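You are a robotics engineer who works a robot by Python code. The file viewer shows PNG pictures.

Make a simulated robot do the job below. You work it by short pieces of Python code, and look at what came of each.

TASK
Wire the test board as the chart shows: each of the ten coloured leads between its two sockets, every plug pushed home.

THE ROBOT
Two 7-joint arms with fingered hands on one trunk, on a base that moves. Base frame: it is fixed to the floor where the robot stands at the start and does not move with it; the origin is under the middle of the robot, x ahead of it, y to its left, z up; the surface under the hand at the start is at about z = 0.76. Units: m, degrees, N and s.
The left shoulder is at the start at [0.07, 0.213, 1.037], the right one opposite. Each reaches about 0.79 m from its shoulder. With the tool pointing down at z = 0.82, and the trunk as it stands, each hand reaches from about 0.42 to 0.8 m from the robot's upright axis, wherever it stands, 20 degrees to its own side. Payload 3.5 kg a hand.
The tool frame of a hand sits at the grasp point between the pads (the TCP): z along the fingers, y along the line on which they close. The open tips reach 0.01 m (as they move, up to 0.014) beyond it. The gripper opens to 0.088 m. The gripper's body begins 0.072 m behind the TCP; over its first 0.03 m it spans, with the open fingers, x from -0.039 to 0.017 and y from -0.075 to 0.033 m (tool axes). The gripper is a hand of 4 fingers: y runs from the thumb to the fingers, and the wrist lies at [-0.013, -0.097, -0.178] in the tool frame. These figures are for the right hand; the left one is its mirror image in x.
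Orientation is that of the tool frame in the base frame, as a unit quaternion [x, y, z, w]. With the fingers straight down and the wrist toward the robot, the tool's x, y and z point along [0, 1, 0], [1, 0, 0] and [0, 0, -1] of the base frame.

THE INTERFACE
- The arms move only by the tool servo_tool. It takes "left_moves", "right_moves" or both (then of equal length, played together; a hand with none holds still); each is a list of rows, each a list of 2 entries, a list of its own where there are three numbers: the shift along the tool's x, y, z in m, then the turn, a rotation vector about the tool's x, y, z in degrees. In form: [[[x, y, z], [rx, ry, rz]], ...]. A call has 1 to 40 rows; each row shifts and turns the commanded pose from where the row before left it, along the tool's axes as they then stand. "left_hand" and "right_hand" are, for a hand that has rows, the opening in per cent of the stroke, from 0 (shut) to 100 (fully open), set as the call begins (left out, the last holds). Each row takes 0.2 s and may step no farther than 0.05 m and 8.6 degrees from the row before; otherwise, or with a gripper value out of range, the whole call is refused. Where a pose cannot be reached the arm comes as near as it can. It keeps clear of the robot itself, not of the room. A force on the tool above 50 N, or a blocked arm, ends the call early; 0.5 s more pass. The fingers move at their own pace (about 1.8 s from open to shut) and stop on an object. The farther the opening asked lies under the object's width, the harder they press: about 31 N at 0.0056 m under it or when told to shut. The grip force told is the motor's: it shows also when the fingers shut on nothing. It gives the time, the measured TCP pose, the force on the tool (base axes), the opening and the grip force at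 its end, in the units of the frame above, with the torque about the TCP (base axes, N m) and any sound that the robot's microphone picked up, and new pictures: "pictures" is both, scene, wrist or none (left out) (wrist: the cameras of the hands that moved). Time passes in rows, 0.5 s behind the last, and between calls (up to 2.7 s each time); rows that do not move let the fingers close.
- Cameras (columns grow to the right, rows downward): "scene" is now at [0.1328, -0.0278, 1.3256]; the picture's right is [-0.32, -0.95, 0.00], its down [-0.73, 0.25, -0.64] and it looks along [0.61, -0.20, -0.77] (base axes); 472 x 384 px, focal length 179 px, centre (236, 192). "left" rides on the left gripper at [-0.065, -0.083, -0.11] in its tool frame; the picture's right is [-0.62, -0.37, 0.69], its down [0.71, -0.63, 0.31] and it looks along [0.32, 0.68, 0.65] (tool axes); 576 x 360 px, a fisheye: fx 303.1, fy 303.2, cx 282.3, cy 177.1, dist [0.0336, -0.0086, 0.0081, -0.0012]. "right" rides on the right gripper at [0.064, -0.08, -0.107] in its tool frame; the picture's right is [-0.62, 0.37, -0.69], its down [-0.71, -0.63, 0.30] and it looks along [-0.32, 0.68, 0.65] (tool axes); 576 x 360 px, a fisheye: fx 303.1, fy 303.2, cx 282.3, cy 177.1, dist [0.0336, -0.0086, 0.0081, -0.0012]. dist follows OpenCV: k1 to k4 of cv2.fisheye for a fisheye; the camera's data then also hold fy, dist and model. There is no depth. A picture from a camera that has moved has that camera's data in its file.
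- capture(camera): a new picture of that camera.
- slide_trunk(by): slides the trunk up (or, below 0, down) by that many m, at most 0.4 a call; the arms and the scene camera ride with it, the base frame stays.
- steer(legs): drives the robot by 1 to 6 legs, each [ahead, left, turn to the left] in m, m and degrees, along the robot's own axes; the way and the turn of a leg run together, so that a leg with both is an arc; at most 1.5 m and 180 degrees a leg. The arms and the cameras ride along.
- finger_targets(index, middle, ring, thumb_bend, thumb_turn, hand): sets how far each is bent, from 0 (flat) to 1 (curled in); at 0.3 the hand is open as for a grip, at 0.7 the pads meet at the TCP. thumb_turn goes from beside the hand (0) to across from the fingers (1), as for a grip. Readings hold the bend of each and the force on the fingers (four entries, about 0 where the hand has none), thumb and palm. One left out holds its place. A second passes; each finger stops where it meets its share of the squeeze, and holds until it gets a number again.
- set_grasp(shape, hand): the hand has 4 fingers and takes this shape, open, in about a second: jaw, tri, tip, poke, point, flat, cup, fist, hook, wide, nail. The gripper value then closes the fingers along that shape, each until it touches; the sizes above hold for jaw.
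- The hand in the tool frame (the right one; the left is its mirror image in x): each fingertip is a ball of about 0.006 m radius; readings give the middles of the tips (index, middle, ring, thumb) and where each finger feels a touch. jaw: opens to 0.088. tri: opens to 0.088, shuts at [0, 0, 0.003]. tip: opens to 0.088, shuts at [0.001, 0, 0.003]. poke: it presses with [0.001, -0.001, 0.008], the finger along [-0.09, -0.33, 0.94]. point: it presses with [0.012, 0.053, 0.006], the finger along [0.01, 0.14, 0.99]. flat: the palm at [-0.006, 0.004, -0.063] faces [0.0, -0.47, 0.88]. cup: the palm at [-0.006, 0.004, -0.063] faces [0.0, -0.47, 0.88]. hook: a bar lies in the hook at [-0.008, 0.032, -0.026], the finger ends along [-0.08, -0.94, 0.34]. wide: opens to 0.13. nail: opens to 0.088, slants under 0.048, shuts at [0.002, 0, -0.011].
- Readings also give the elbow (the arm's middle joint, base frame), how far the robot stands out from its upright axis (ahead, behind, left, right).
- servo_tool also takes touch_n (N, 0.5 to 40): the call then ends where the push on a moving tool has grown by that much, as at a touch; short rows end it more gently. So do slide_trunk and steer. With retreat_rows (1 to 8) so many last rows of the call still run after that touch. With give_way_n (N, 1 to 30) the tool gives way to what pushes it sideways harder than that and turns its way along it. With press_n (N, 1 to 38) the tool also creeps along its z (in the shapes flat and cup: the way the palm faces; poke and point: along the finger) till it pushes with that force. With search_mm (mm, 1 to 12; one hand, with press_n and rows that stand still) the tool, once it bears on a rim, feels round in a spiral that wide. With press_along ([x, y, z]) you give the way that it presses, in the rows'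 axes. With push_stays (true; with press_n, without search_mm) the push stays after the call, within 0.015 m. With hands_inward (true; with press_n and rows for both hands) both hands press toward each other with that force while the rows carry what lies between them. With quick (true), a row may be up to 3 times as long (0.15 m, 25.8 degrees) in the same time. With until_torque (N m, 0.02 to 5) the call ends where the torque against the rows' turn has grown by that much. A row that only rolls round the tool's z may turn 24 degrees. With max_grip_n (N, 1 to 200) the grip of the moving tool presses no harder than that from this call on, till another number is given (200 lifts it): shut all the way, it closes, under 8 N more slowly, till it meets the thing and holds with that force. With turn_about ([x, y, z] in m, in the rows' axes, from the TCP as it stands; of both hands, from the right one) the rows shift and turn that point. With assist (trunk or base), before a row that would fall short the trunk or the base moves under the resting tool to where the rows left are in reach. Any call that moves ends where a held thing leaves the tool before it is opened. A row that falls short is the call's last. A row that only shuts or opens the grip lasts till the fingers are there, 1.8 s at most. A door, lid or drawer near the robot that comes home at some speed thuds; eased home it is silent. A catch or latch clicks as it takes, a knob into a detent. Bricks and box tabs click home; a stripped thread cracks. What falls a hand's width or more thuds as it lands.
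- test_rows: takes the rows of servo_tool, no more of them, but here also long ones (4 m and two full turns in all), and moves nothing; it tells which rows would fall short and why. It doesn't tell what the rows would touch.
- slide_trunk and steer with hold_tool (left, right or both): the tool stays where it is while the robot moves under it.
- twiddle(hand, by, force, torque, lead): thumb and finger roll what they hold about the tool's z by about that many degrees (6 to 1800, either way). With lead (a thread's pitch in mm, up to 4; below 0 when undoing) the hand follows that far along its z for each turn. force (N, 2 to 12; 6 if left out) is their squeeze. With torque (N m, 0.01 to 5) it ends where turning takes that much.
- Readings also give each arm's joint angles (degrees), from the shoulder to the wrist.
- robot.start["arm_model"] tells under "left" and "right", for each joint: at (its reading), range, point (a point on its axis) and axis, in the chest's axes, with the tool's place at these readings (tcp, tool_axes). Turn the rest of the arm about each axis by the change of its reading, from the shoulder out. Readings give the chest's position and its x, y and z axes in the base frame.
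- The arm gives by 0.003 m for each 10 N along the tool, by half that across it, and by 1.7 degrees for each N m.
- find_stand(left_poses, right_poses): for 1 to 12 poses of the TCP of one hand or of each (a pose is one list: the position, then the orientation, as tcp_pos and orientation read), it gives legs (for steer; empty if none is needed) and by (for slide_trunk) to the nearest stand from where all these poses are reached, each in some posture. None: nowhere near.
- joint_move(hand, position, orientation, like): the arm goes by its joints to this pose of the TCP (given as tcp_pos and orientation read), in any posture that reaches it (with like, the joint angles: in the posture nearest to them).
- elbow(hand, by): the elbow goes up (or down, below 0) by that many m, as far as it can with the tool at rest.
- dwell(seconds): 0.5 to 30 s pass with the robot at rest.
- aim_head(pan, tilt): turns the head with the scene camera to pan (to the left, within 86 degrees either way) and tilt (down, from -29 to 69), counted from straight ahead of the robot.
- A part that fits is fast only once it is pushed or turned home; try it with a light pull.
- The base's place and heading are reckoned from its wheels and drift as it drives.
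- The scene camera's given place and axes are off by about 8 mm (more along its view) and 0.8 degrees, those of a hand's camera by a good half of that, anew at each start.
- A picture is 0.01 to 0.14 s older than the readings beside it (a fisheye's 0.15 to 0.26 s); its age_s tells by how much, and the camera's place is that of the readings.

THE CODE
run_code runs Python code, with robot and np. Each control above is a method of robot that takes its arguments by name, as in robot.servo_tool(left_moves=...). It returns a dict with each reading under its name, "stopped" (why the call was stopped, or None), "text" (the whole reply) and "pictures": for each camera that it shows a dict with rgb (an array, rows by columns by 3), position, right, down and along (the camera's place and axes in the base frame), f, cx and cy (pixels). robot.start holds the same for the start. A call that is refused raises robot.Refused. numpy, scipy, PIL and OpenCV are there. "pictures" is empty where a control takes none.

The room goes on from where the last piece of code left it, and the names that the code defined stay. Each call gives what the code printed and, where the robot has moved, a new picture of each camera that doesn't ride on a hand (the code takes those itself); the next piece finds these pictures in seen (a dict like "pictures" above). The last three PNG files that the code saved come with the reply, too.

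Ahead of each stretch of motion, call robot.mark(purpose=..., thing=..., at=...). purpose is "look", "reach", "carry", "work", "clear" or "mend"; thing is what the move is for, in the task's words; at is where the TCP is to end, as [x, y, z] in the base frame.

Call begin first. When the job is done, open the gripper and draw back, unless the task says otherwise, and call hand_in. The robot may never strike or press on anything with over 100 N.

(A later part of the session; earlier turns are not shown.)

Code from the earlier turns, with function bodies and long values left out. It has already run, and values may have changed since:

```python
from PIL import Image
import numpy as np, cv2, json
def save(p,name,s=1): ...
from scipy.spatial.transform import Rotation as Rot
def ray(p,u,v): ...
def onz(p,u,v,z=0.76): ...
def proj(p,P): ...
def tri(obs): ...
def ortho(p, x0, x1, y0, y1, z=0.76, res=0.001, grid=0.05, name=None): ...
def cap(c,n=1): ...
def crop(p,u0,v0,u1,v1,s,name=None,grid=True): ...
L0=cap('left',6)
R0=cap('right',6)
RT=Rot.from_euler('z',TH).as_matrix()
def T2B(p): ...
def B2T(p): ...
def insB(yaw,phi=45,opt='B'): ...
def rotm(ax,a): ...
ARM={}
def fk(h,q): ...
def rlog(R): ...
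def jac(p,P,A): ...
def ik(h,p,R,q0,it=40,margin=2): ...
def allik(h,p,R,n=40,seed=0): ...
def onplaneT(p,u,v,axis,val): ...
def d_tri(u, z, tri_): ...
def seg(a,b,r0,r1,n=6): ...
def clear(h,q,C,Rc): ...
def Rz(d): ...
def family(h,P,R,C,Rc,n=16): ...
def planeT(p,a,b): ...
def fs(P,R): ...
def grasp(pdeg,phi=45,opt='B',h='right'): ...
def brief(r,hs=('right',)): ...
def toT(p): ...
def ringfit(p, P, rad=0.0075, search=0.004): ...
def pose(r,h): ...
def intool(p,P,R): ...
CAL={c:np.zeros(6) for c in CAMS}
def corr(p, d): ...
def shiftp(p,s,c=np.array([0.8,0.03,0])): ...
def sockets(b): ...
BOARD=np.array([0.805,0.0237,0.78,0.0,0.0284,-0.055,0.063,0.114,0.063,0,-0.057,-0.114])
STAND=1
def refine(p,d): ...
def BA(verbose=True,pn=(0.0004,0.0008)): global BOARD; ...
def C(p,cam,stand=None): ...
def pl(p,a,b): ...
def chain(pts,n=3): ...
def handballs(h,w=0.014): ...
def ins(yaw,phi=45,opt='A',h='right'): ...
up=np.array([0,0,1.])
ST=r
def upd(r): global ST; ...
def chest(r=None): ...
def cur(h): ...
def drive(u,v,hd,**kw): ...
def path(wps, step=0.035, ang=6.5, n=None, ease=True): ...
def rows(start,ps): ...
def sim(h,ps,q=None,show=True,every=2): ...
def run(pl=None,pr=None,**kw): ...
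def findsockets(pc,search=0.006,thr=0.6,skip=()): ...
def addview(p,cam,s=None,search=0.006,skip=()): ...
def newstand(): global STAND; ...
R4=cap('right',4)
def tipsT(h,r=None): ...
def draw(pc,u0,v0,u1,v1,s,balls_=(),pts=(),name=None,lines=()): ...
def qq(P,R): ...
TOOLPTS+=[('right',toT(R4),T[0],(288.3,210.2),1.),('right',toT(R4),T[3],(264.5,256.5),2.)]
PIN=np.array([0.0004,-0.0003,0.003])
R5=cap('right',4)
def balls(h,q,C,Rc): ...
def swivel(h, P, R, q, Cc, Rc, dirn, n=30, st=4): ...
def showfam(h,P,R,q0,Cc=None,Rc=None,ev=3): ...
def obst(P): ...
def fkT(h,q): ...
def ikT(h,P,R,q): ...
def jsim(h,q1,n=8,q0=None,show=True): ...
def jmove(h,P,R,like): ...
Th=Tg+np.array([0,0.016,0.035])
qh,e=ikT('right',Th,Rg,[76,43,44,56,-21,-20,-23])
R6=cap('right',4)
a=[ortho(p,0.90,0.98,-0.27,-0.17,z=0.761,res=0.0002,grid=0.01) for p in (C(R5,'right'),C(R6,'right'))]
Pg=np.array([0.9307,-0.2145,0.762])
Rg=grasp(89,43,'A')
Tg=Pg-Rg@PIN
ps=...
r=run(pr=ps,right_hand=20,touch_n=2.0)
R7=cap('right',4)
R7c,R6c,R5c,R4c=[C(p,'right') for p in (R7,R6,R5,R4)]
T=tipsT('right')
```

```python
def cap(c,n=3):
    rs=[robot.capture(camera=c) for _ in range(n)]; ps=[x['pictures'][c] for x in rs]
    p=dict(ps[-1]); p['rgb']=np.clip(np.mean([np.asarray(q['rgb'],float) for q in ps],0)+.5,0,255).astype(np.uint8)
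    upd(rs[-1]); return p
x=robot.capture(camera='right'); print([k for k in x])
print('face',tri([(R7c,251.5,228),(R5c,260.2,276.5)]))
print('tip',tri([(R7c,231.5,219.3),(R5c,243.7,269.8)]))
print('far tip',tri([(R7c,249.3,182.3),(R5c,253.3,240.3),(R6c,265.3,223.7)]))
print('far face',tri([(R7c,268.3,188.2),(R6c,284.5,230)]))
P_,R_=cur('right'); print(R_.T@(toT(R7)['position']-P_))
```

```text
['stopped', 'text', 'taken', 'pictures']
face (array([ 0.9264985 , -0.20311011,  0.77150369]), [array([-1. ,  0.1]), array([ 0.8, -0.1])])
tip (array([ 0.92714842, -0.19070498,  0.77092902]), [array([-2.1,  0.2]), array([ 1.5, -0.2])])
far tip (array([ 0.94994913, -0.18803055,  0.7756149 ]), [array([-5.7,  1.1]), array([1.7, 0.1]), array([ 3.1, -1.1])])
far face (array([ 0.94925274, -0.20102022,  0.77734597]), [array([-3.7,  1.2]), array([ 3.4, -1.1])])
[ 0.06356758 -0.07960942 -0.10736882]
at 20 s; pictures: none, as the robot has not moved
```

```python
def camtool(p,P,R):
    q=intool(toT(p),P,R); return q['position'],np.column_stack([q['right'],q['down'],q['along']])
p0,Rc0=camtool(robot.start['pictures']['right'] if 'right' in robot.start['pictures'] else R0,*pose(robot.start,'right'))
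p7,Rc7=camtool(R7,*cur('right'))
print(p0,p7,np.degrees(rlog(Rc0.T@Rc7)))
print(x['text'],x['taken'])
r=upd(robot.dwell(seconds=0.5)); brief(r); print(r['right_orientation'],r['right_fingertips'],r['right_finger forces'])
R8=robot.capture(camera='right')['pictures']['right']; p8,Rc8=camtool(R8,*cur('right')); print(p8,np.degrees(rlog(Rc0.T@Rc8)))
print(R7['position'],R8['position'],R7['along'],R8['along'])
draw(C(R8,'right'),210,170,370,300,7,[np.r_[t,0.006] for t in tipsT('right')],name='c.png')
```

```text
[ 0.06445277 -0.07944723 -0.10802142] [ 0.06356758 -0.07960942 -0.10736882] [0.28921226 0.10660406 0.01585729]
taken 
t 20.5 stopped None base [0.2983, -0.0469, -12.1] chest [0.3001, -0.0511, 1.1778]
right T [ 0.931  -0.2177  0.7702] F [0.0, 1.4, 1.1] w 0.0189 gf 0.2 q [73.1, 41.1, 42.2, 48.7, -25.8, -21.5, -19.8] elbT [ 0.612 -0.336  1.089]
[0.75, 0.551, 0.292, -0.218] [[0.0004, 0.0155, 0.0031], [-0.0081, -0.0038, -0.0387], [-0.0201, -0.0062, -0.0461], [0.0004, -0.0151, 0.0021]] [0.4, 0.0, 0.0, 0.0, 1.1, 0.0]
[ 0.065024   -0.08124784 -0.10614635] [ 0.0850003  -0.01488241 -0.00521941]
[ 0.7532 -0.4644  0.8913] [ 0.7515 -0.4637  0.8927] [ 0.7129 -0.0068 -0.7013] [ 0.7103 -0.0051 -0.7039]
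at 21 s; pictures: scene, c.png
```

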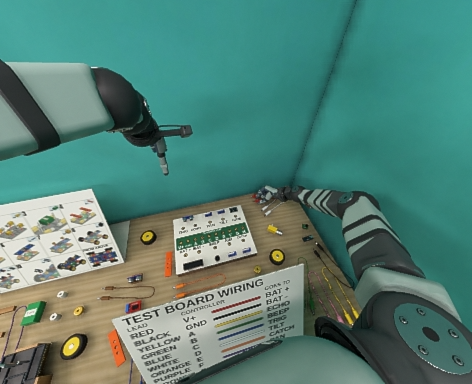

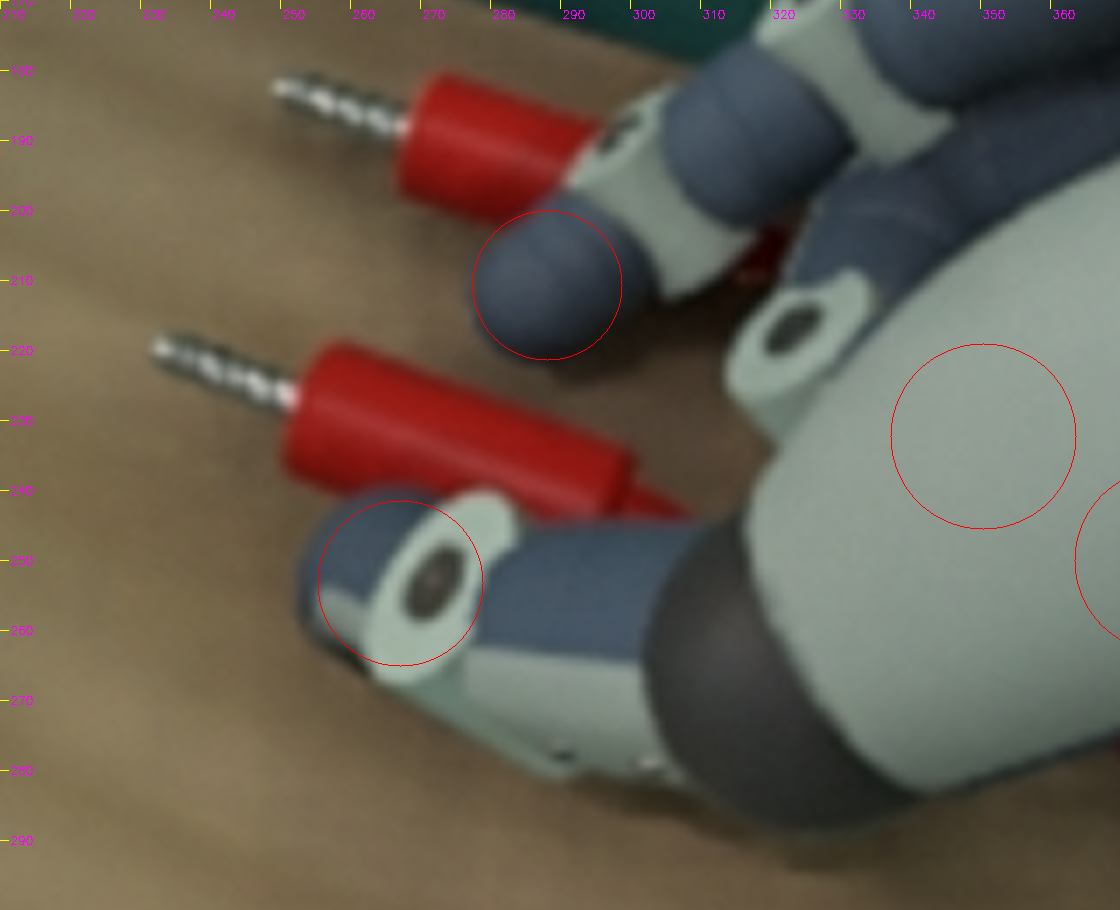

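```python
def still(h,n): return [cur(h)]*n
def rel(h,d,n=1,rv=(0,0,0)):
    P,R=cur(h); return [(P+np.array(d)*(i+1)/n,Rot.from_rotvec(np.radians(rv)*(i+1)/n).as_matrix()@R) for i in range(n)]
def fing(h):
    print(h,'ff',ST[h+'_finger forces'],'tips',ST[h+'_fingertips'][0],ST[h+'_fingertips'][3],[l for l in ST['text'].split('\n') if l.startswith(h+'_touch')])
robot.mark(purpose='reach',thing='red lead',at=list(T2B(Tg)))
r=run(pr=still('right',1),right_hand=0,max_grip_n=15); fing('right')
R9=cap('right'); a=crop(R9,210,170,370,300,4)
robot.mark(purpose='carry',thing='red lead',at=list(T2B(Tg+np.array([0,0.01,0.03]))))
r=run(pr=rel('right',(0,0.004,0.024),3)); fing('right')
R10=cap('right'); b=crop(R10,210,170,370,300,4); Image.fromarray(np.hstack([a,b])).save('a.png'); save(R10,'b.png',2)
```

```text
t 21.3 stopped None base [0.2982, -0.0469, -12.1] chest [0.2998, -0.0511, 1.1779]
right T [ 0.9307 -0.2182  0.7704] F [-0.1, -0.3, 1.9] w 0.0073 gf 3.1 q [73.2, 41.1, 42.2, 48.7, -25.7, -21.5, -19.8] elbT [ 0.612 -0.336  1.089]
  err right [-0.3 -0.5  0.2] [0. 0. 0.]
right ff [1.3, 0.0, 0.0, 0.1, 2.6, 0.1] tips [0.0, 0.0102, 0.004] [0.0006, -0.012, 0.003] ['right_touch: [[-0.0014, 0.0058, 0.0049], -, -, [-0.0029, -0.0111, 0.0079]]']
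t 22.6 stopped None base [0.2982, -0.0469, -12.1] chest [0.3001, -0.0513, 1.1778]
right T [ 0.9311 -0.2136  0.795 ] F [-0.3, 0.6, -0.3] w 0.0091 gf 7.0 q [80.0, 43.6, 39.0, 56.8, -23.4, -19.0, -20.8] elbT [ 0.616 -0.349  1.115]
  err right [0.5 0.6 0.6] [0. 0. 0.]
right ff [6.0, 0.1, 0.1, 0.0, 5.8, 0.1] tips [0.0008, 0.0086, 0.003] [0.0002, -0.0112, 0.0016] ['right_touch: [[-0.0005, 0.0051, 0.0032], -, -, [-0.0015, -0.0067, 0.0028]]']
at 23 s; pictures: scene, a.png, b.png
```

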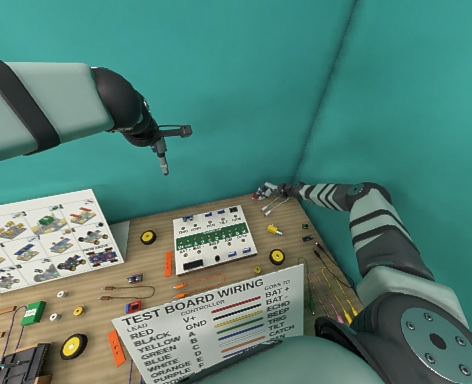

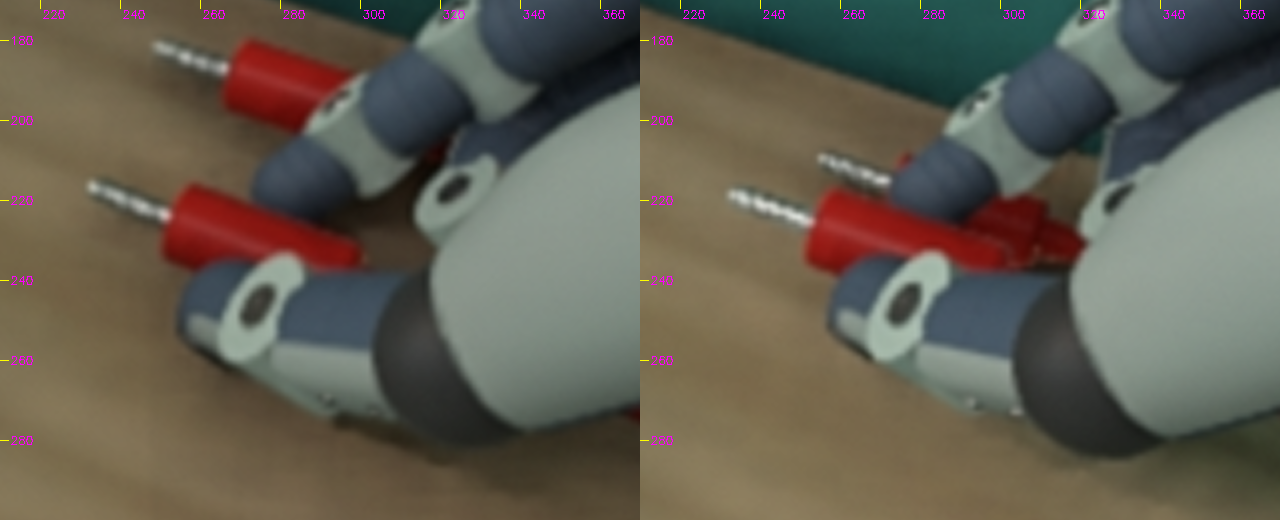

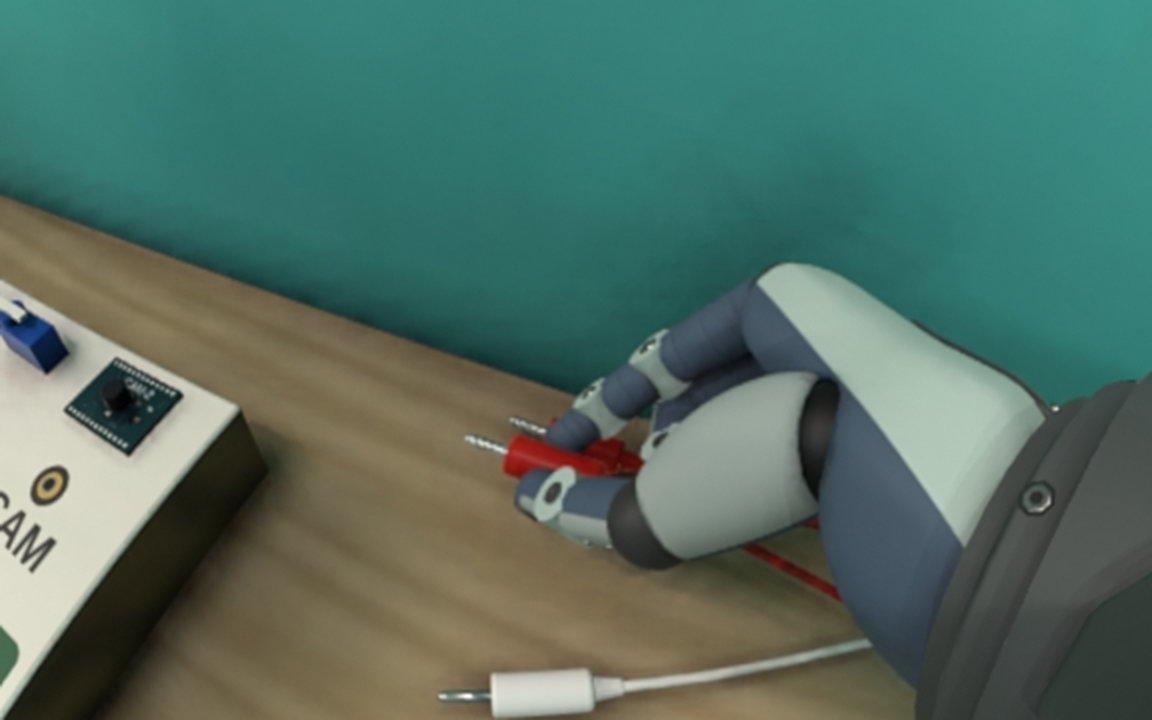

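```python
P_,R_=cur('right')
ps=path([cur('right'),(np.array([0.92,-0.15,0.83]),R_),(np.array([0.88,-0.06,0.90]),R_)],step=0.025)
Q=sim('right',ps,every=1)
```

```text
0 [ 0.93  -0.201  0.801] [ 82.  43.  39.  59. -22. -17. -21.] elb [ 0.62 -0.35  1.12] rwall 0.017 
1 [ 0.927 -0.18   0.812] [ 86.  43.  37.  66. -20. -13. -22.] elb [ 0.62 -0.35  1.14] rwall 0.017 
2 [ 0.922 -0.159  0.824] [ 89.  43.  36.  72. -18.  -9. -22.] elb [ 0.62 -0.35  1.15] rwall 0.017 
3 [ 0.917 -0.14   0.837] [ 92.  43.  36.  77. -15.  -5. -22.] elb [ 0.62 -0.35  1.16] rwall 0.017 
4 [ 0.911 -0.121  0.85 ] [ 96.  43.  36.  82. -13.  -2. -22.] elb [ 0.62 -0.35  1.18] rwall 0.017 
5 [ 0.903 -0.102  0.864] [ 98.  43.  36.  87. -11.   2. -22.] elb [ 0.62 -0.35  1.19] rwall 0.017 
6 [ 0.895 -0.084  0.878] [101.  43.  36.  92.  -9.   5. -21.] elb [ 0.62 -0.35  1.2 ] rwall 0.018 
7 [ 0.885 -0.067  0.893] [104.  43.  37.  97.  -6.   8. -20.] elb [ 0.62 -0.35  1.21] rwall 0.019 
8 [ 0.88 -0.06  0.9 ] [105.  43.  37.  99.  -5.  10. -19.] elb [ 0.62 -0.35  1.22] rwall 0.019 
right clear {'chart': 0.093, 'sheet': 0.427, 'rwall': 0.017, 'bwall': 0.029} end q [105.  43.  37.  99.  -5.  10. -19.]
at 23 s; pictures: none, as the robot has not moved
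```

```python
robot.mark(purpose='carry',thing='red lead',at=list(T2B(ps[-1][0])))
r=run(pr=ps,max_grip_n=25); fing('right')
R11=cap('right');L11=cap('left');S11=cap('scene',6); save(R11,'a.png',2); save(L11,'b.png',2); crop(S11,170,150,330,290,7,'c.png')
```

```text
t 25.1 stopped None base [0.2982, -0.0469, -12.1] chest [0.3001, -0.0498, 1.1742]
right T [ 0.8785 -0.0596  0.9008] F [0.5, -0.5, 0.4] w 0.0082 gf 10.6 q [106.1, 43.5, 37.1, 100.6, -4.9, 10.6, -19.6] elbT [ 0.62  -0.348  1.216]
  err right [-1.5  0.4  0.8] [-0.  0. -0.]
right ff [8.5, 0.0, 0.0, 0.0, 8.9, 0.1] tips [0.0008, 0.0086, 0.003] [0.0002, -0.0099, 0.0026] ['right_touch: [[0.0008, 0.0048, 0.0035], -, -, [0.0002, -0.0062, 0.0031]]']
at 26 s; pictures: scene, a.png, b.png, c.png
```

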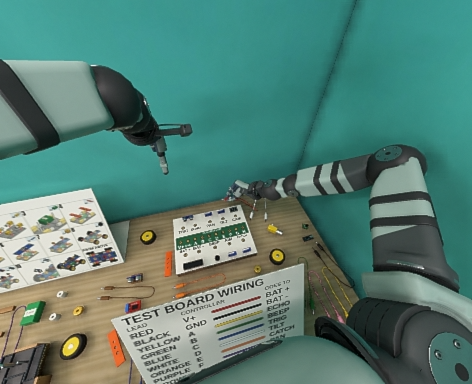

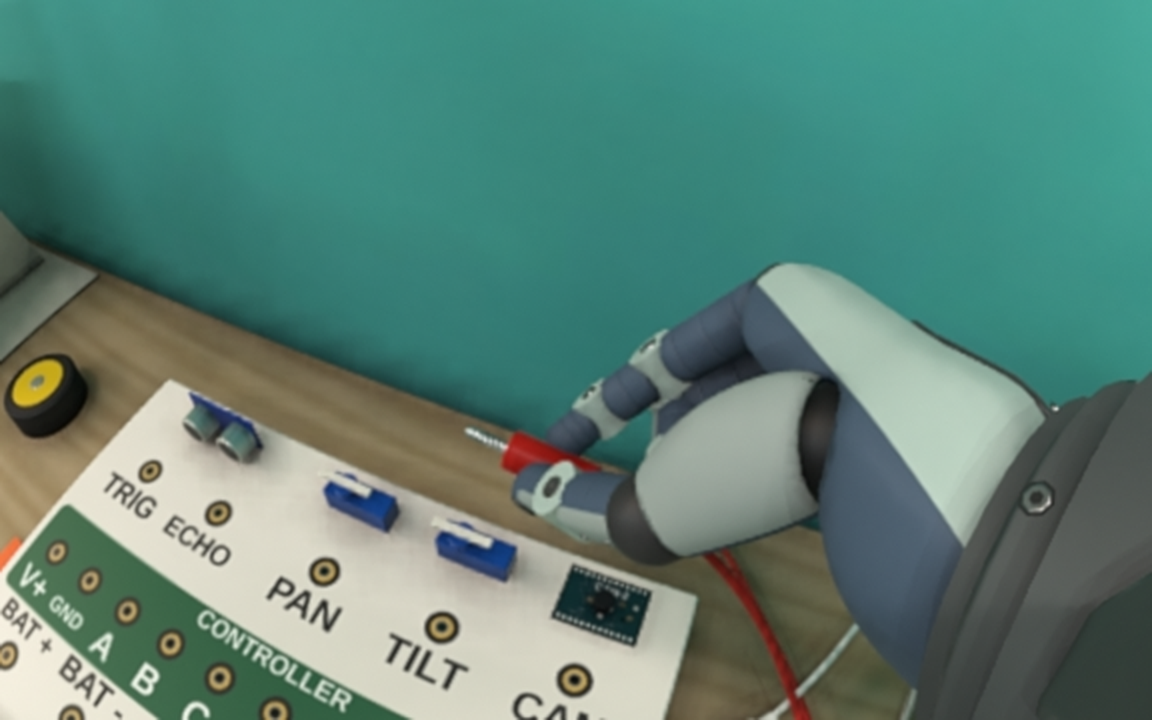

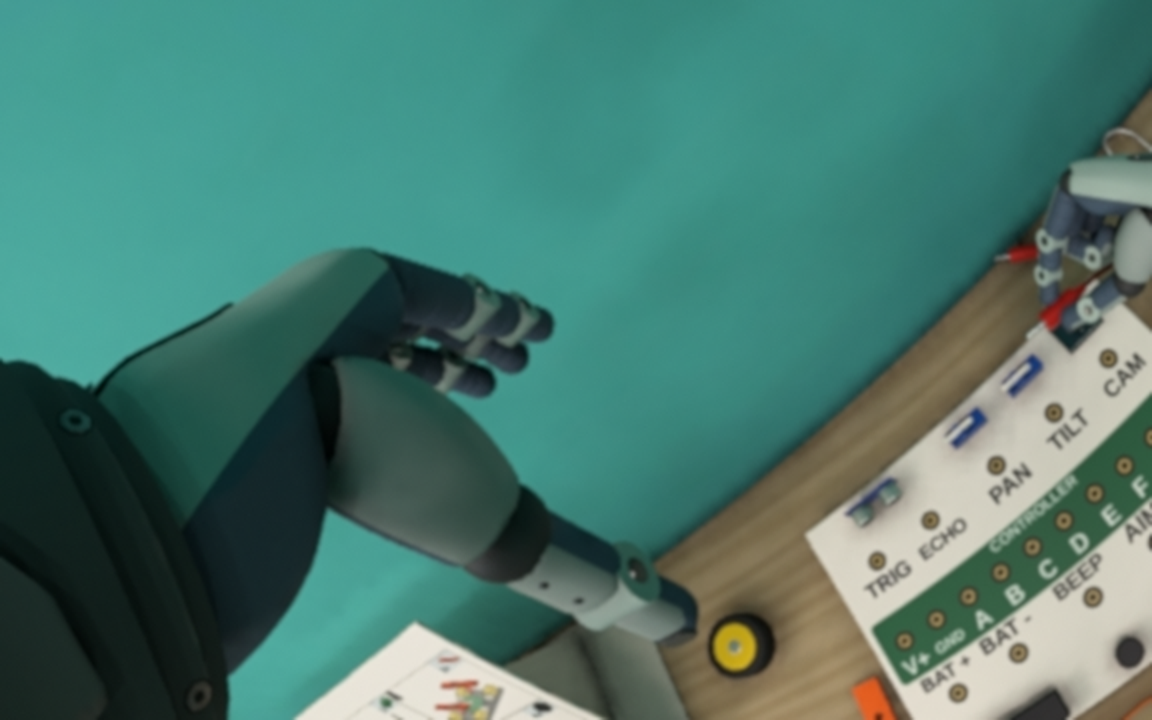

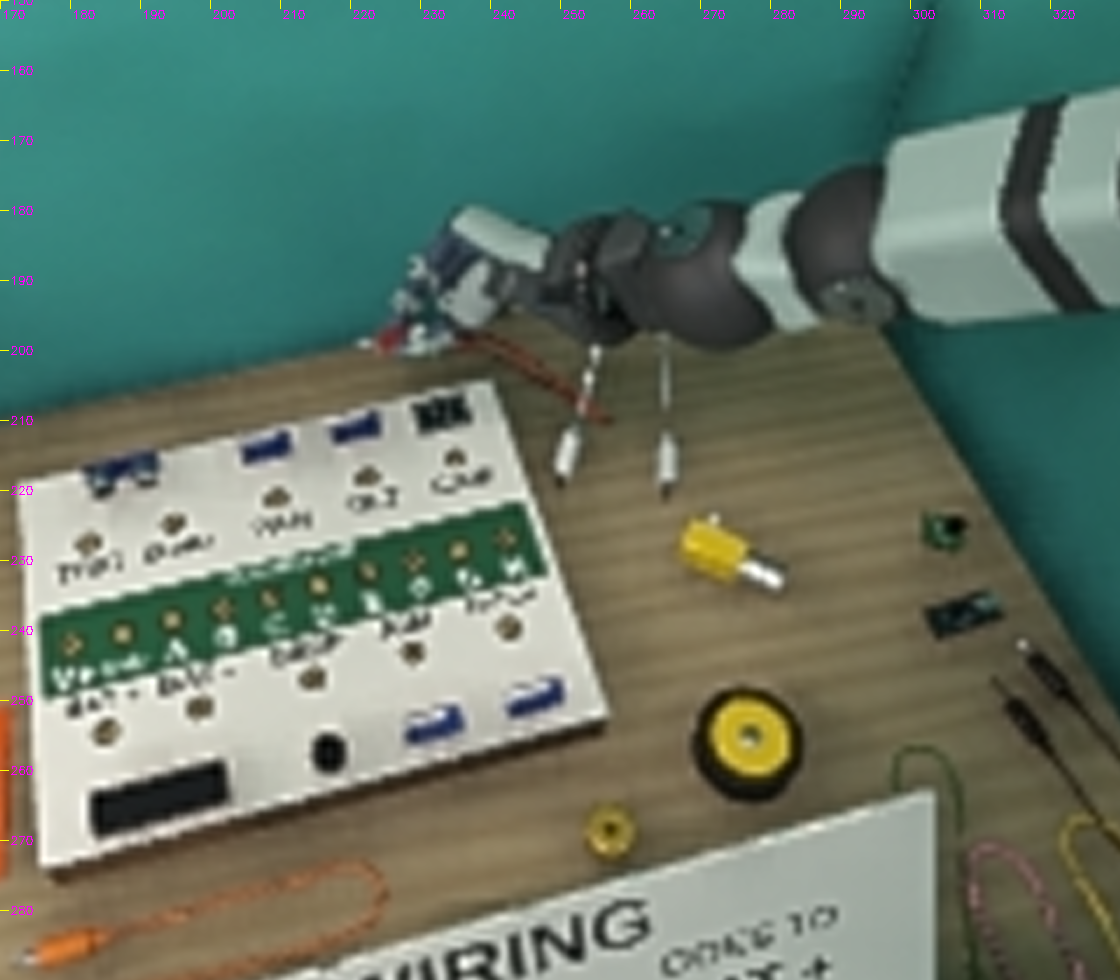

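```python
crop(L11,480,40,576,190,7,'a.png'); crop(R11,320,250,480,360,7,'b.png')
L11c,R11c,S11c=C(L11,'left'),C(R11,'right'),C(S11,'scene')
ortho(S11c,0.6,1.05,-0.45,0.0,z=0.765,res=0.0005,name='c.png')
print(onz(L11c,498.5,129.5,0.765),onz(L11c,560,64,0.765))
```

```text
[ 0.98374216 -0.08495704  0.765     ] [ 0.98217194 -0.25355422  0.765     ]
at 26 s; pictures: a.png, b.png, c.png
```

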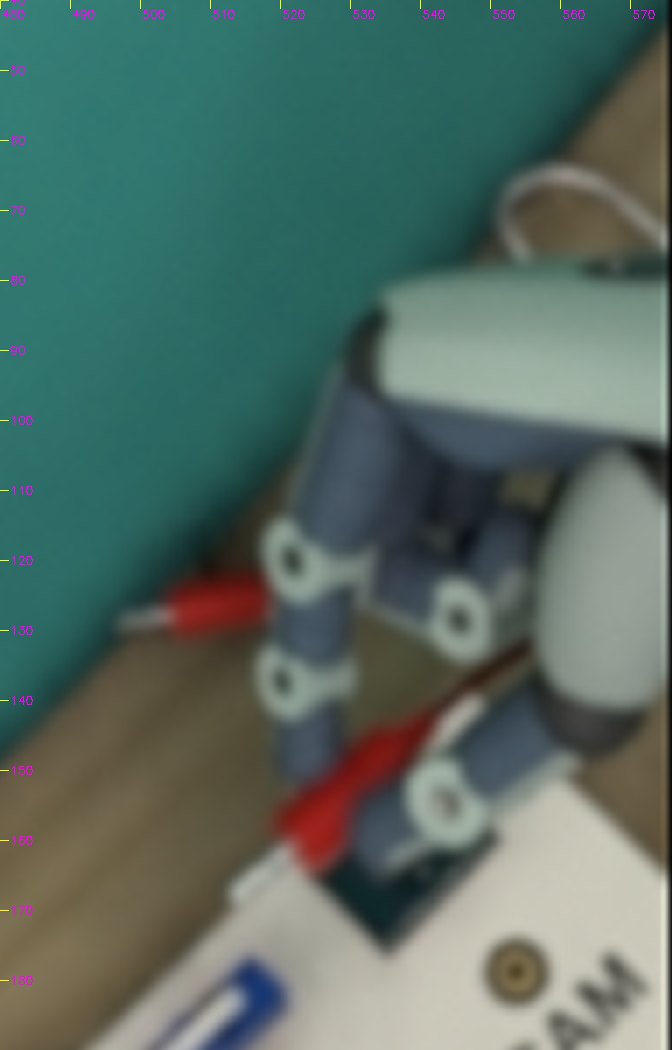

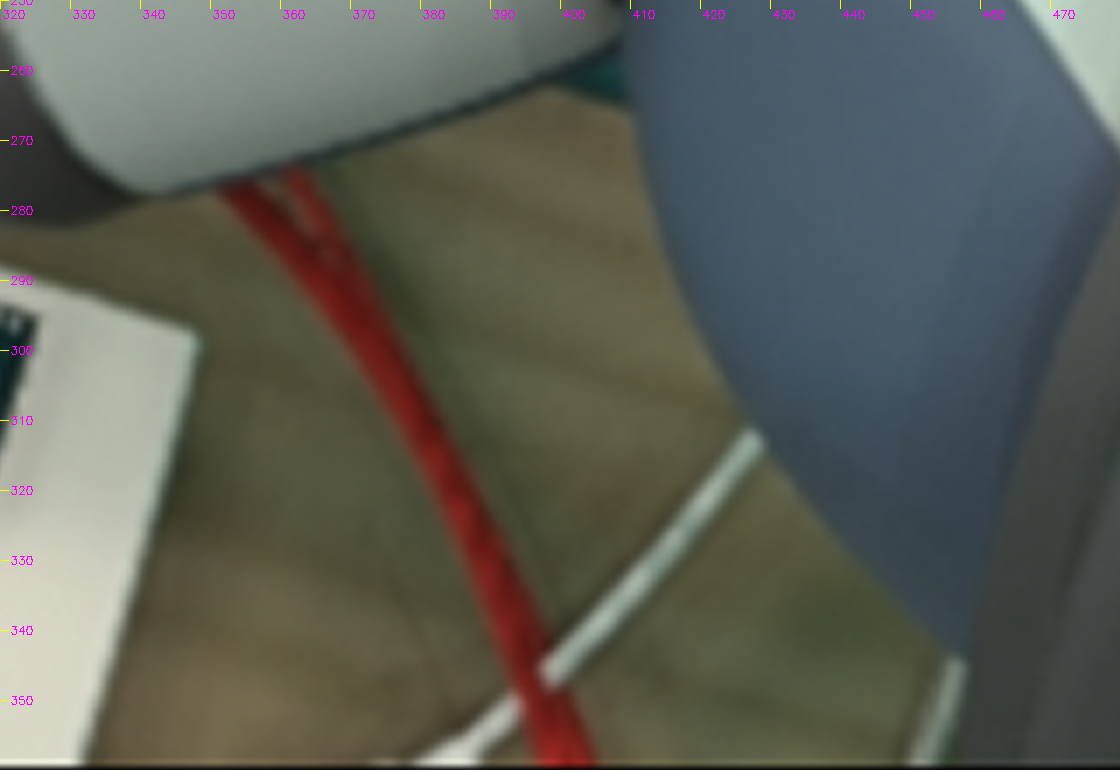

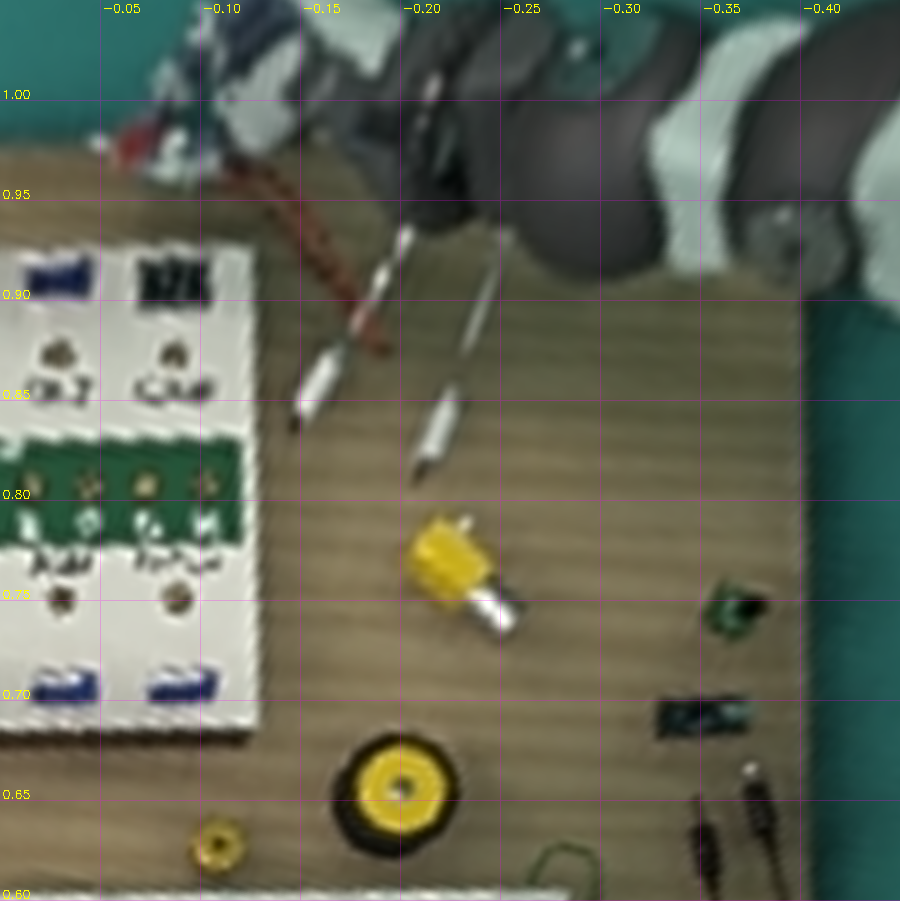

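```python
Rt=grasp(89,25,'A')
ps=path([cur('right'),(np.array([0.80,-0.10,0.96]),grasp(89,32,'A')),(np.array([0.74,-0.10,1.06]),Rt)],step=0.025)
Q=sim('right',ps,every=1)
showfam('right',*cur('right'),ST['right_joint angles'])
```

```text
0 [ 0.868 -0.066  0.906] [109.  45.  36. 103.  -3.  11. -20.] elb [ 0.61 -0.35  1.22] rwall 0.011 
1 [ 0.85  -0.078  0.917] [113.  48.  34. 109.   0.  13. -21.] elb [ 0.6  -0.37  1.24] rwall -0.003 
2 [ 0.833 -0.089  0.929] [119.  51.  33. 114.   4.  14. -22.] elb [ 0.58 -0.38  1.25] rwall -0.014 
3 [ 0.818 -0.096  0.942] [124.  53.  31. 119.   9.  16. -22.] elb [ 0.57 -0.39  1.26] rwall -0.023 
4 [ 0.803 -0.1    0.957] [129.  54.  30. 123.  14.  17. -20.] elb [ 0.56 -0.39  1.27] rwall -0.027 
5 [ 0.79  -0.1    0.972] [134.  55.  30. 127.  19.  18. -17.] elb [ 0.55 -0.4   1.28] rwall -0.030 
6 [ 0.777 -0.1    0.989] [139.  55.  30. 131.  23.  17. -14.] elb [ 0.54 -0.4   1.29] rwall -0.031 
7 [ 0.765 -0.1    1.008] [145.  55.  30. 134.  28.  16. -10.] elb [ 0.52 -0.4   1.31] rwall -0.031 
8 [ 0.754 -0.1    1.028] [150.  54.  31. 136.  32.  14.  -6.] elb [ 0.51 -0.4   1.32] rwall -0.030 
9 [ 0.744 -0.1    1.05 ] [156.  53.  32. 138.  36.  10.  -2.] elb [ 0.5  -0.39  1.34] rwall -0.027 
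10 [ 0.74 -0.1   1.06] [158.  53.  33. 139.  38.   8.  -0.] elb [ 0.49 -0.39  1.34] rwall -0.025 
right clear {'chart': 0.127, 'sheet': 0.433, 'rwall': -0.031, 'bwall': 0.09} end q [158.  53.  33. 139.  38.   8.  -0.]
[101. -22. -53.  91. -74.  43.  36.] [ 0.658 -0.064  1.208] {'chart': 0.104, 'bwall': 0.08}
[106. -17. -43.  93. -68.  37.  31.] [ 0.662 -0.086  1.231] {'chart': 0.113, 'bwall': 0.08}
[111.  -9. -30.  94. -61.  30.  24.] [ 0.664 -0.121  1.254] {'bwall': 0.08}
[114.   0. -18.  96. -51.  24.  16.] [ 0.664 -0.164  1.271] {'bwall': 0.08}
[116.  11.  -6.  97. -41.  18.   8.] [ 0.659 -0.213  1.277] {'bwall': 0.08}
[116.  22.   6.  99. -30.  14.  -0.] [ 0.65  -0.261  1.27 ] {'rwall': 0.104, 'bwall': 0.08}
[114.  31.  18.  99. -20.  12.  -8.] [ 0.639 -0.301  1.253] {'rwall': 0.064, 'bwall': 0.08}
[110.  39.  29. 100. -10.  10. -15.] [ 0.628 -0.331  1.231] {'rwall': 0.033, 'bwall': 0.08}
[104.  45.  41. 100.  -2.  10. -21.] [ 0.617 -0.353  1.207] {'rwall': 0.012, 'bwall': 0.08}
[ 97.  49.  53. 100.   5.  10. -26.] [ 0.608 -0.367  1.183] {'chart': 0.116, 'rwall': -0.002, 'bwall': 0.08}
[ 89.  52.  65. 100.  11.  10. -31.] [ 0.599 -0.376  1.16 ] {'chart': 0.111, 'rwall': -0.011, 'bwall': 0.08}
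[ 81.  54.  77.  99.  17.  11. -35.] [ 0.592 -0.381  1.139] {'chart': 0.106, 'rwall': -0.016, 'bwall': 0.08}
[ 73.  55.  89.  99.  22.  12. -39.] [ 0.585 -0.383  1.117] {'chart': 0.101, 'rwall': -0.018, 'bwall': 0.08}
[ 65.  54. 101.  99.  27.  13. -43.] [ 0.578 -0.382  1.096] {'chart': 0.096, 'rwall': -0.017, 'bwall': 0.08}
[ 57.  53. 113.  98.  32.  15. -47.] [ 0.572 -0.379  1.075] {'chart': 0.09, 'rwall': -0.014, 'bwall': 0.08}
[ 49.  50. 125.  98.  38.  17. -51.] [ 0.566 -0.372  1.052] {'chart': 0.081, 'rwall': -0.007, 'bwall': 0.08}
[ 42.  46. 137.  97.  44.  20. -55.] [ 0.56  -0.361  1.027] {'chart': 0.069, 'rwall': 0.005, 'bwall': 0.08}
[ 38.  42. 146.  96.  49.  22. -59.] [ 0.555 -0.349  1.008] {'chart': 0.059, 'rwall': 0.017, 'bwall': 0.08}
at 26 s; pictures: none, as the robot has not moved
```

```python
def fam(h,P,R,q0):
    Cc,Rc=chest(); q,e=ikT(h,P,R,q0)
    if e>1e-3: return []
    return swivel(h,P,R,q,Cc,Rc,-1,n=45)[::-1]+[q]+swivel(h,P,R,q,Cc,Rc,1,n=45)
def score(h,q,q0,cap_=0.09):
    c=clear(h,q,*chest()); rg=ARM[h]['rng']; m=np.minimum(q-rg[:,0],rg[:,1]-q)
    return min(c['chart'],cap_)+min(c['rwall'],cap_)+min(c['sheet'],cap_)+2*min(min(c.values()),0.03)-0.003*np.clip(18-m,0,99).sum()-0.0001*np.linalg.norm(q-q0)
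def best(h,P,R,q0=None,seed=None):
    q0=np.array(ST[h+'_joint angles'] if q0 is None else q0,float); F=fam(h,P,R,q0 if seed is None else seed)
    if not F:
        Cc,Rc=chest(); F=allik(h,Rc.T@(P-Cc),Rc.T@R,30)
    if not F: print('unreachable'); return None
    q=max(F,key=lambda q:score(h,q,q0)); Cc,Rc=chest()
    print('best',h,np.round(q),'elb',np.round(Rc@fk(h,q)[2][3]+Cc,2),{k:round(v,3) for k,v in clear(h,q,Cc,Rc).items() if v<0.15}); return q
P1=np.array([0.775,-0.11,0.99]); R1=grasp(89,32,'A')
q1=best('right',P1,R1); w=jsim('right',q1)
if min(w.values())>0.012:
    robot.mark(purpose='carry',thing='red lead',at=list(T2B(P1)))
    r=jmove('right',P1,R1,q1); fing('right')
    R12=cap('right');L12=cap('left');S12=cap('scene',6); save(R12,'a.png',2); save(L12,'b.png',2); crop(S12,170,150,330,290,7,'c.png')
```

```text
best right [140.  -4. -30. 129. -56.  19.  -1.] elb [ 0.59 -0.15  1.38] {'chart': 0.133, 'rwall': 0.135}
[ 0.875 -0.059  0.9  ] {'rwall': 0.017, 'bwall': 0.083}
[ 0.849 -0.034  0.898] {'rwall': 0.04}
[ 0.824 -0.022  0.897] {'rwall': 0.063}
[ 0.803 -0.021  0.898] {'rwall': 0.087}
[ 0.787 -0.03   0.903] {}
[ 0.777 -0.046  0.914] {}
[ 0.772 -0.066  0.931] {}
[ 0.772 -0.088  0.957] {}
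[ 0.775 -0.11   0.99 ] {}
t 28.1 stopped stopped (right hand): the held thing left the tool; the commanded pose is now the measured one base [0.2982, -0.0469, -12.1] chest [0.3008, -0.0508, 1.179]
right T [ 0.776  -0.1047  0.983 ] F [0.1, -0.3, -0.3] w 0.0 gf 6.8 q [138.5, -3.0, -28.1, 129.5, -55.7, 20.5, -2.8] elbT [ 0.6   -0.159  1.384]
  err [ 1.   5.3 -7. ] [0.3 0.  0.7] {'chart': 0.13, 'sheet': 0.485, 'rwall': 0.136, 'bwall': 0.185}
right ff [0.0, 0.0, 0.0, 0.0, 0.0, 0.1] tips [0.0013, 0.0046, 0.0042] [0.0004, -0.0061, 0.0032] []
at 30 s; pictures: scene, a.png, b.png, c.png
```

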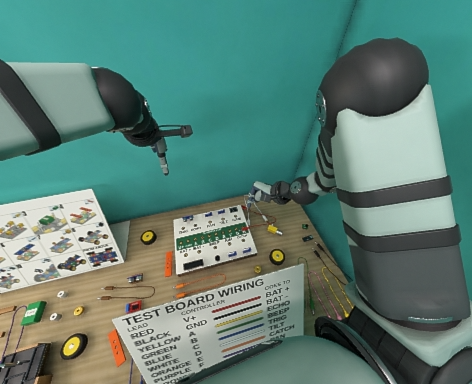

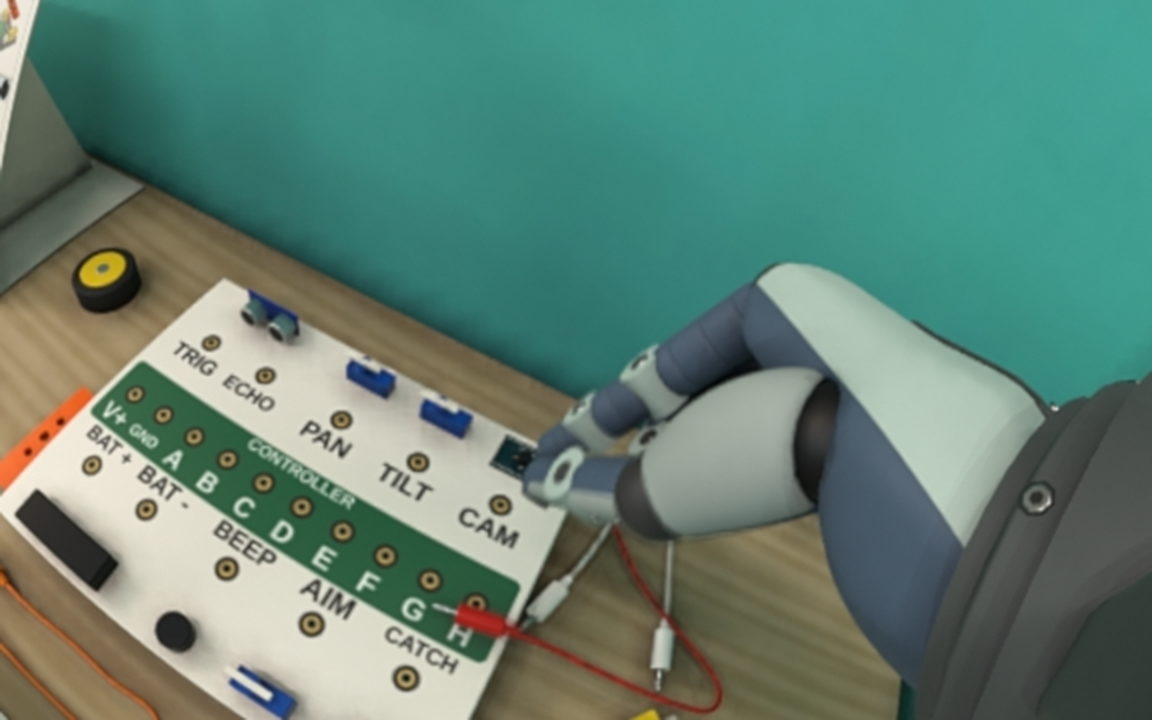

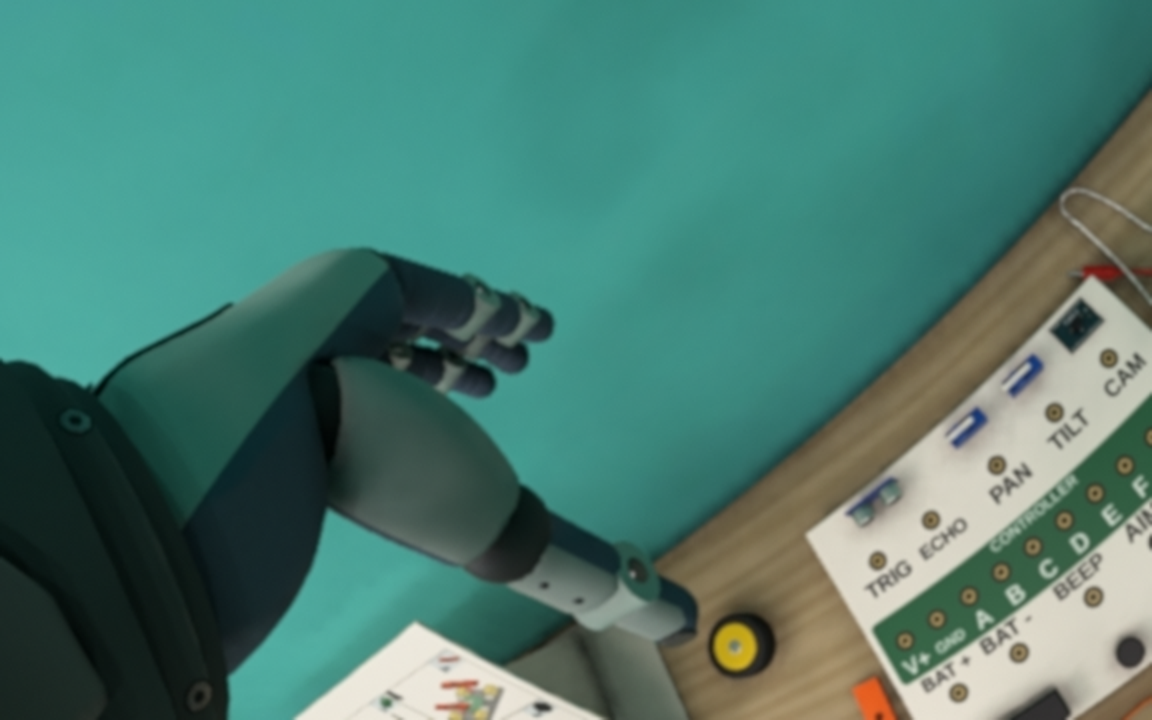

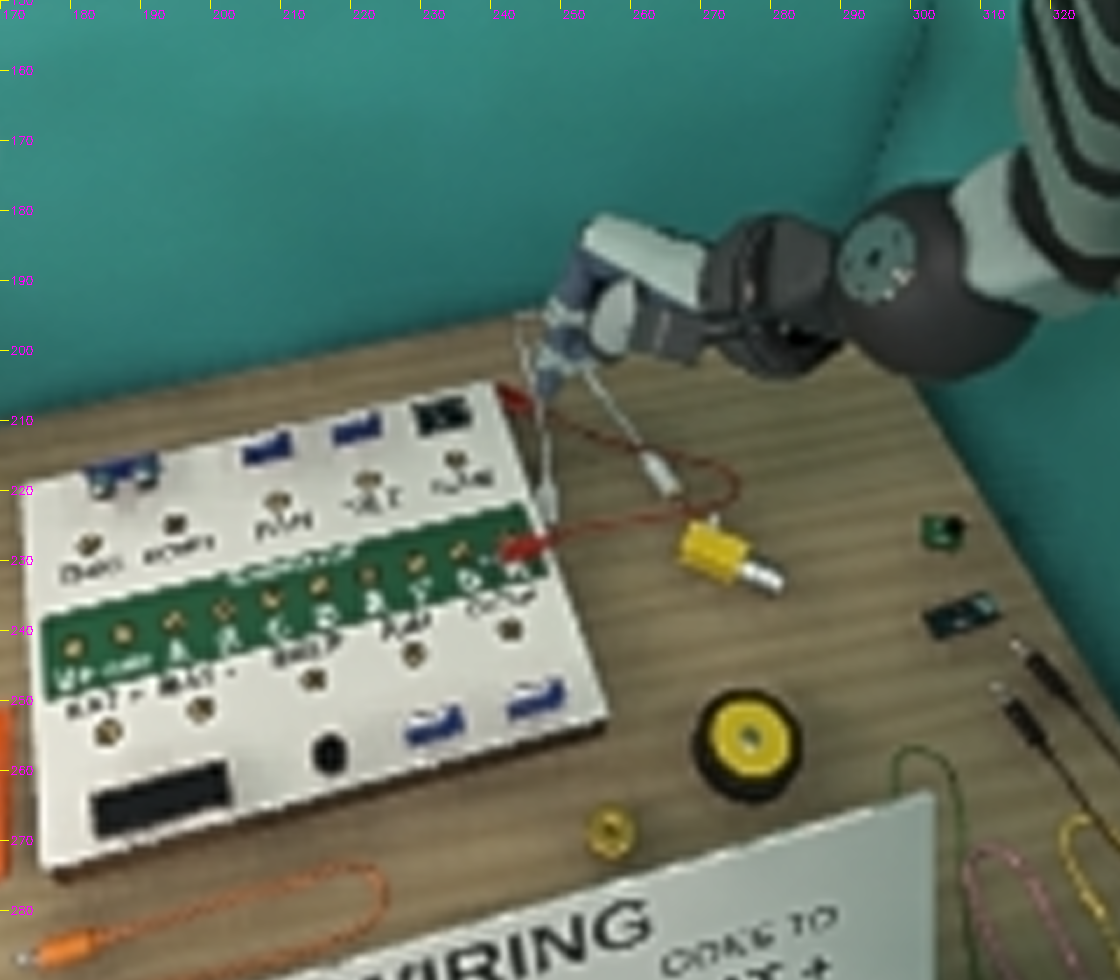

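```python
CT={'left':[],'right':[]}
CT['right']+=[(p0,Rc0),(p7,Rc7),(p8,Rc8),camtool(R12,*cur('right'))]
CT['left']+=[camtool(L0,*pose(robot.start,'left')),camtool(L12,*cur('left'))]
def ct(h):
    return np.mean([c[0] for c in CT[h]],0),Rot.from_matrix(np.array([c[1] for c in CT[h]])).mean().as_matrix()
LASTCAP={}
def cap(c,n=3):
    ps=[robot.capture(camera=c)['pictures'][c] for _ in range(n)]
    p=dict(ps[-1]); p['rgb']=np.clip(np.mean([np.asarray(q['rgb'],float) for q in ps],0)+.5,0,255).astype(np.uint8); p['cam']=c; p['stand']=STAND
    if c!='scene':
        P,R=cur(c); s=camtool(p,P,R); t,Rc=ct(c); p['tool']=(P,R); p['tips']=np.array(ST[c+'_fingertips'])
        if np.linalg.norm(s[0]-t)<0.005:
            if LASTCAP.get(c)!=ST['time_s']: CT[c].append(s); LASTCAP[c]=ST['time_s']
            pos=(s[0]+t)/2; Rm=Rot.from_matrix(np.array([s[1],Rc])).mean().as_matrix()
            p['position']=T2B(P+R@pos); p['right'],p['down'],p['along']=(RT@R@Rm).T
        else: print('pose mismatch',s[0]-t)
    return p
def TC(p,h):
    # the picture with its calibrated camera in the tool frame
    t,Rc=ct(h); q=dict(p); q['position']=t; q['right'],q['down'],q['along']=Rc.T; return corr(q,CAL[h])
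def toolraw(p,h):
    t,Rc=ct(h); q=dict(p); q['position']=t; q['right'],q['down'],q['along']=Rc.T; return q
for h in CT: print(h,ct(h)[0],np.round(ct(h)[1].T,3))
TIPOBS=[('left',(-0.0050,0.049,0.002),(268,161.7),1.),('left',(0.009,0.0497,0.0028),(255.4,178),1.),('left',(0.0228,0.05,0.0),(239.2,190.4),1.),('left',(0.0003,-0.05,0.001),(335,309),4.),
 ('right',(0,0.0488,0.0025),(306.5,173.2),1.),('right',(0.0002,-0.0497,0.001),(236,315),4.),('right',(0.0004,0.0163,0.0032),(288.3,210.2),1.),('right',(0.0004,-0.0169,0.0024),(264.5,256.5),2.),('right',(0.0005,0.0146,0.0032),(287.5,211.5),1.),('right',(0.0004,-0.0151,0.0022),(264.3,251.5),2.)]
SCENETIPS=[t for t in TOOLPTS if t[0]=='scene']
def recal(v=1):
    global TOOLPTS
    TOOLPTS=SCENETIPS+[(h,toolraw(R0,h),np.array(X),uv,s*1.3) for h,X,uv,s in TIPOBS]; BA(v,pn=(0.0007,0.002))
addview(R11,'right');addview(R12,'right',skip=('H',));addview(L12,'left'); recal(2)
R12c,S12c=C(R12,'right'),C(S12,'scene')
ortho(R12c,0.74,0.84,-0.17,-0.04,z=BOARD[2]+0.0055,res=0.00015,grid=0.01,name='a.png')
```

```text
left [-0.06416986 -0.08376072 -0.10886502] [[-0.621 -0.369  0.692]
 [ 0.714 -0.63   0.305]
 [ 0.323  0.684  0.654]]
right [ 0.0644008  -0.0807635  -0.10723205] [[-0.619  0.369 -0.693]
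 [-0.716 -0.629  0.303]
 [-0.324  0.684  0.653]]
right sockets ['V+', 'GND', 'A', 'B', 'C', 'D', 'TRIG', 'ECHO', 'PAN', 'TILT', 'CAM']
right sockets ['V+', 'GND', 'A', 'B', 'C', 'D', 'E', 'F', 'G', 'BAT+', 'BAT-', 'BEEP', 'AIM', 'CATCH', 'TRIG', 'ECHO', 'PAN', 'TILT', 'CAM']
left sockets ['V+', 'GND', 'A', 'B', 'C', 'D', 'E', 'F', 'BAT+', 'BAT-', 'BEEP', 'ECHO', 'PAN', 'TILT', 'CAM']
scene [ 0.13 -0.21 -0.05] [-5.9 -3.1 13.4] sd [3.7 3.3 2.1]
left [-0.5  -0.09 -0.22] [ 0.5  0.4 -4.4] sd [0.7 0.7 1.6]
right [ 0.06 -0.29 -0.05] [ -3.3  -0.  -10.6] sd [0.5 0.5 1.6]
board [ 0.7925  0.0301  0.7919  0.0095  0.0281 -0.0542  0.0623  0.1124  0.0622
  0.     -0.0562 -0.1125] sd [1.1 0.7 1.7]
{0: array([0.0018, 0.0012, 0.0016]), 1: array([0.0014, 0.0022, 0.002 ]), 2: array([0., 0., 0.])}
('right', 19, 0.06, [0.2, -0.4, -0.8], [0.05, -0.07, 0.04])
('left', 5, 0.1, [0.5, -0.1, 0.3], [0.01, 0.02, -0.04])
('scene', 20, 0.09, [0.0, -0.0, 0.1], [0.01, 0.02, -0.0])
('left', 16, 0.1, [0.1, 0.0, 0.1], [0.03, -0.05, -0.01])
('left', 14, 0.05, [0.7, -0.3, -0.2], [0.06, 0.19, -0.04])
('right', 10, 0.05, [-0.1, 0.3, -0.0], [-0.02, -0.03, -0.13])
('right', 12, 0.05, [0.8, 0.1, 0.0], [-0.01, 0.02, -0.03])
('right', 3, 0.04, [0.1, 0.3, 0.1], [-0.03, 0.02, -0.01])
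('left', 15, 0.03, [-0.3, 0.3, -0.1], [-0.08, -0.03, 0.03])
('right', 11, 0.04, [-0.3, -0.2, -0.0], [0.02, 0.01, 0.04])
('right', 19, 0.05, [-0.5, -0.7, 0.4], [0.04, 0.02, 0.07])
('left', 15, 0.03, [-0.3, 0.2, -0.1], [-0.07, -0.03, 0.03])
('scene', 'tip', [0.1, 0.4])
('scene', 'tip', [-0.4, -0.2])
('scene', 'tip', [-0.2, -0.2])
('scene', 'tip', [-0.0, 0.2])
('left', 'tip', [-0.5, -0.1])
('left', 'tip', [-0.7, -0.6])
('left', 'tip', [-0.4, 0.4])
('left', 'tip', [1.1, 1.5])
('right', 'tip', [0.8, 0.9])
('right', 'tip', [0.6, -2.0])
('right', 'tip', [-0.7, -0.3])
('right', 'tip', [-0.1, -0.4])
('right', 'tip', [-1.1, 0.4])
('right', 'tip', [1.9, 1.7])
at 30 s; pictures: a.png
```

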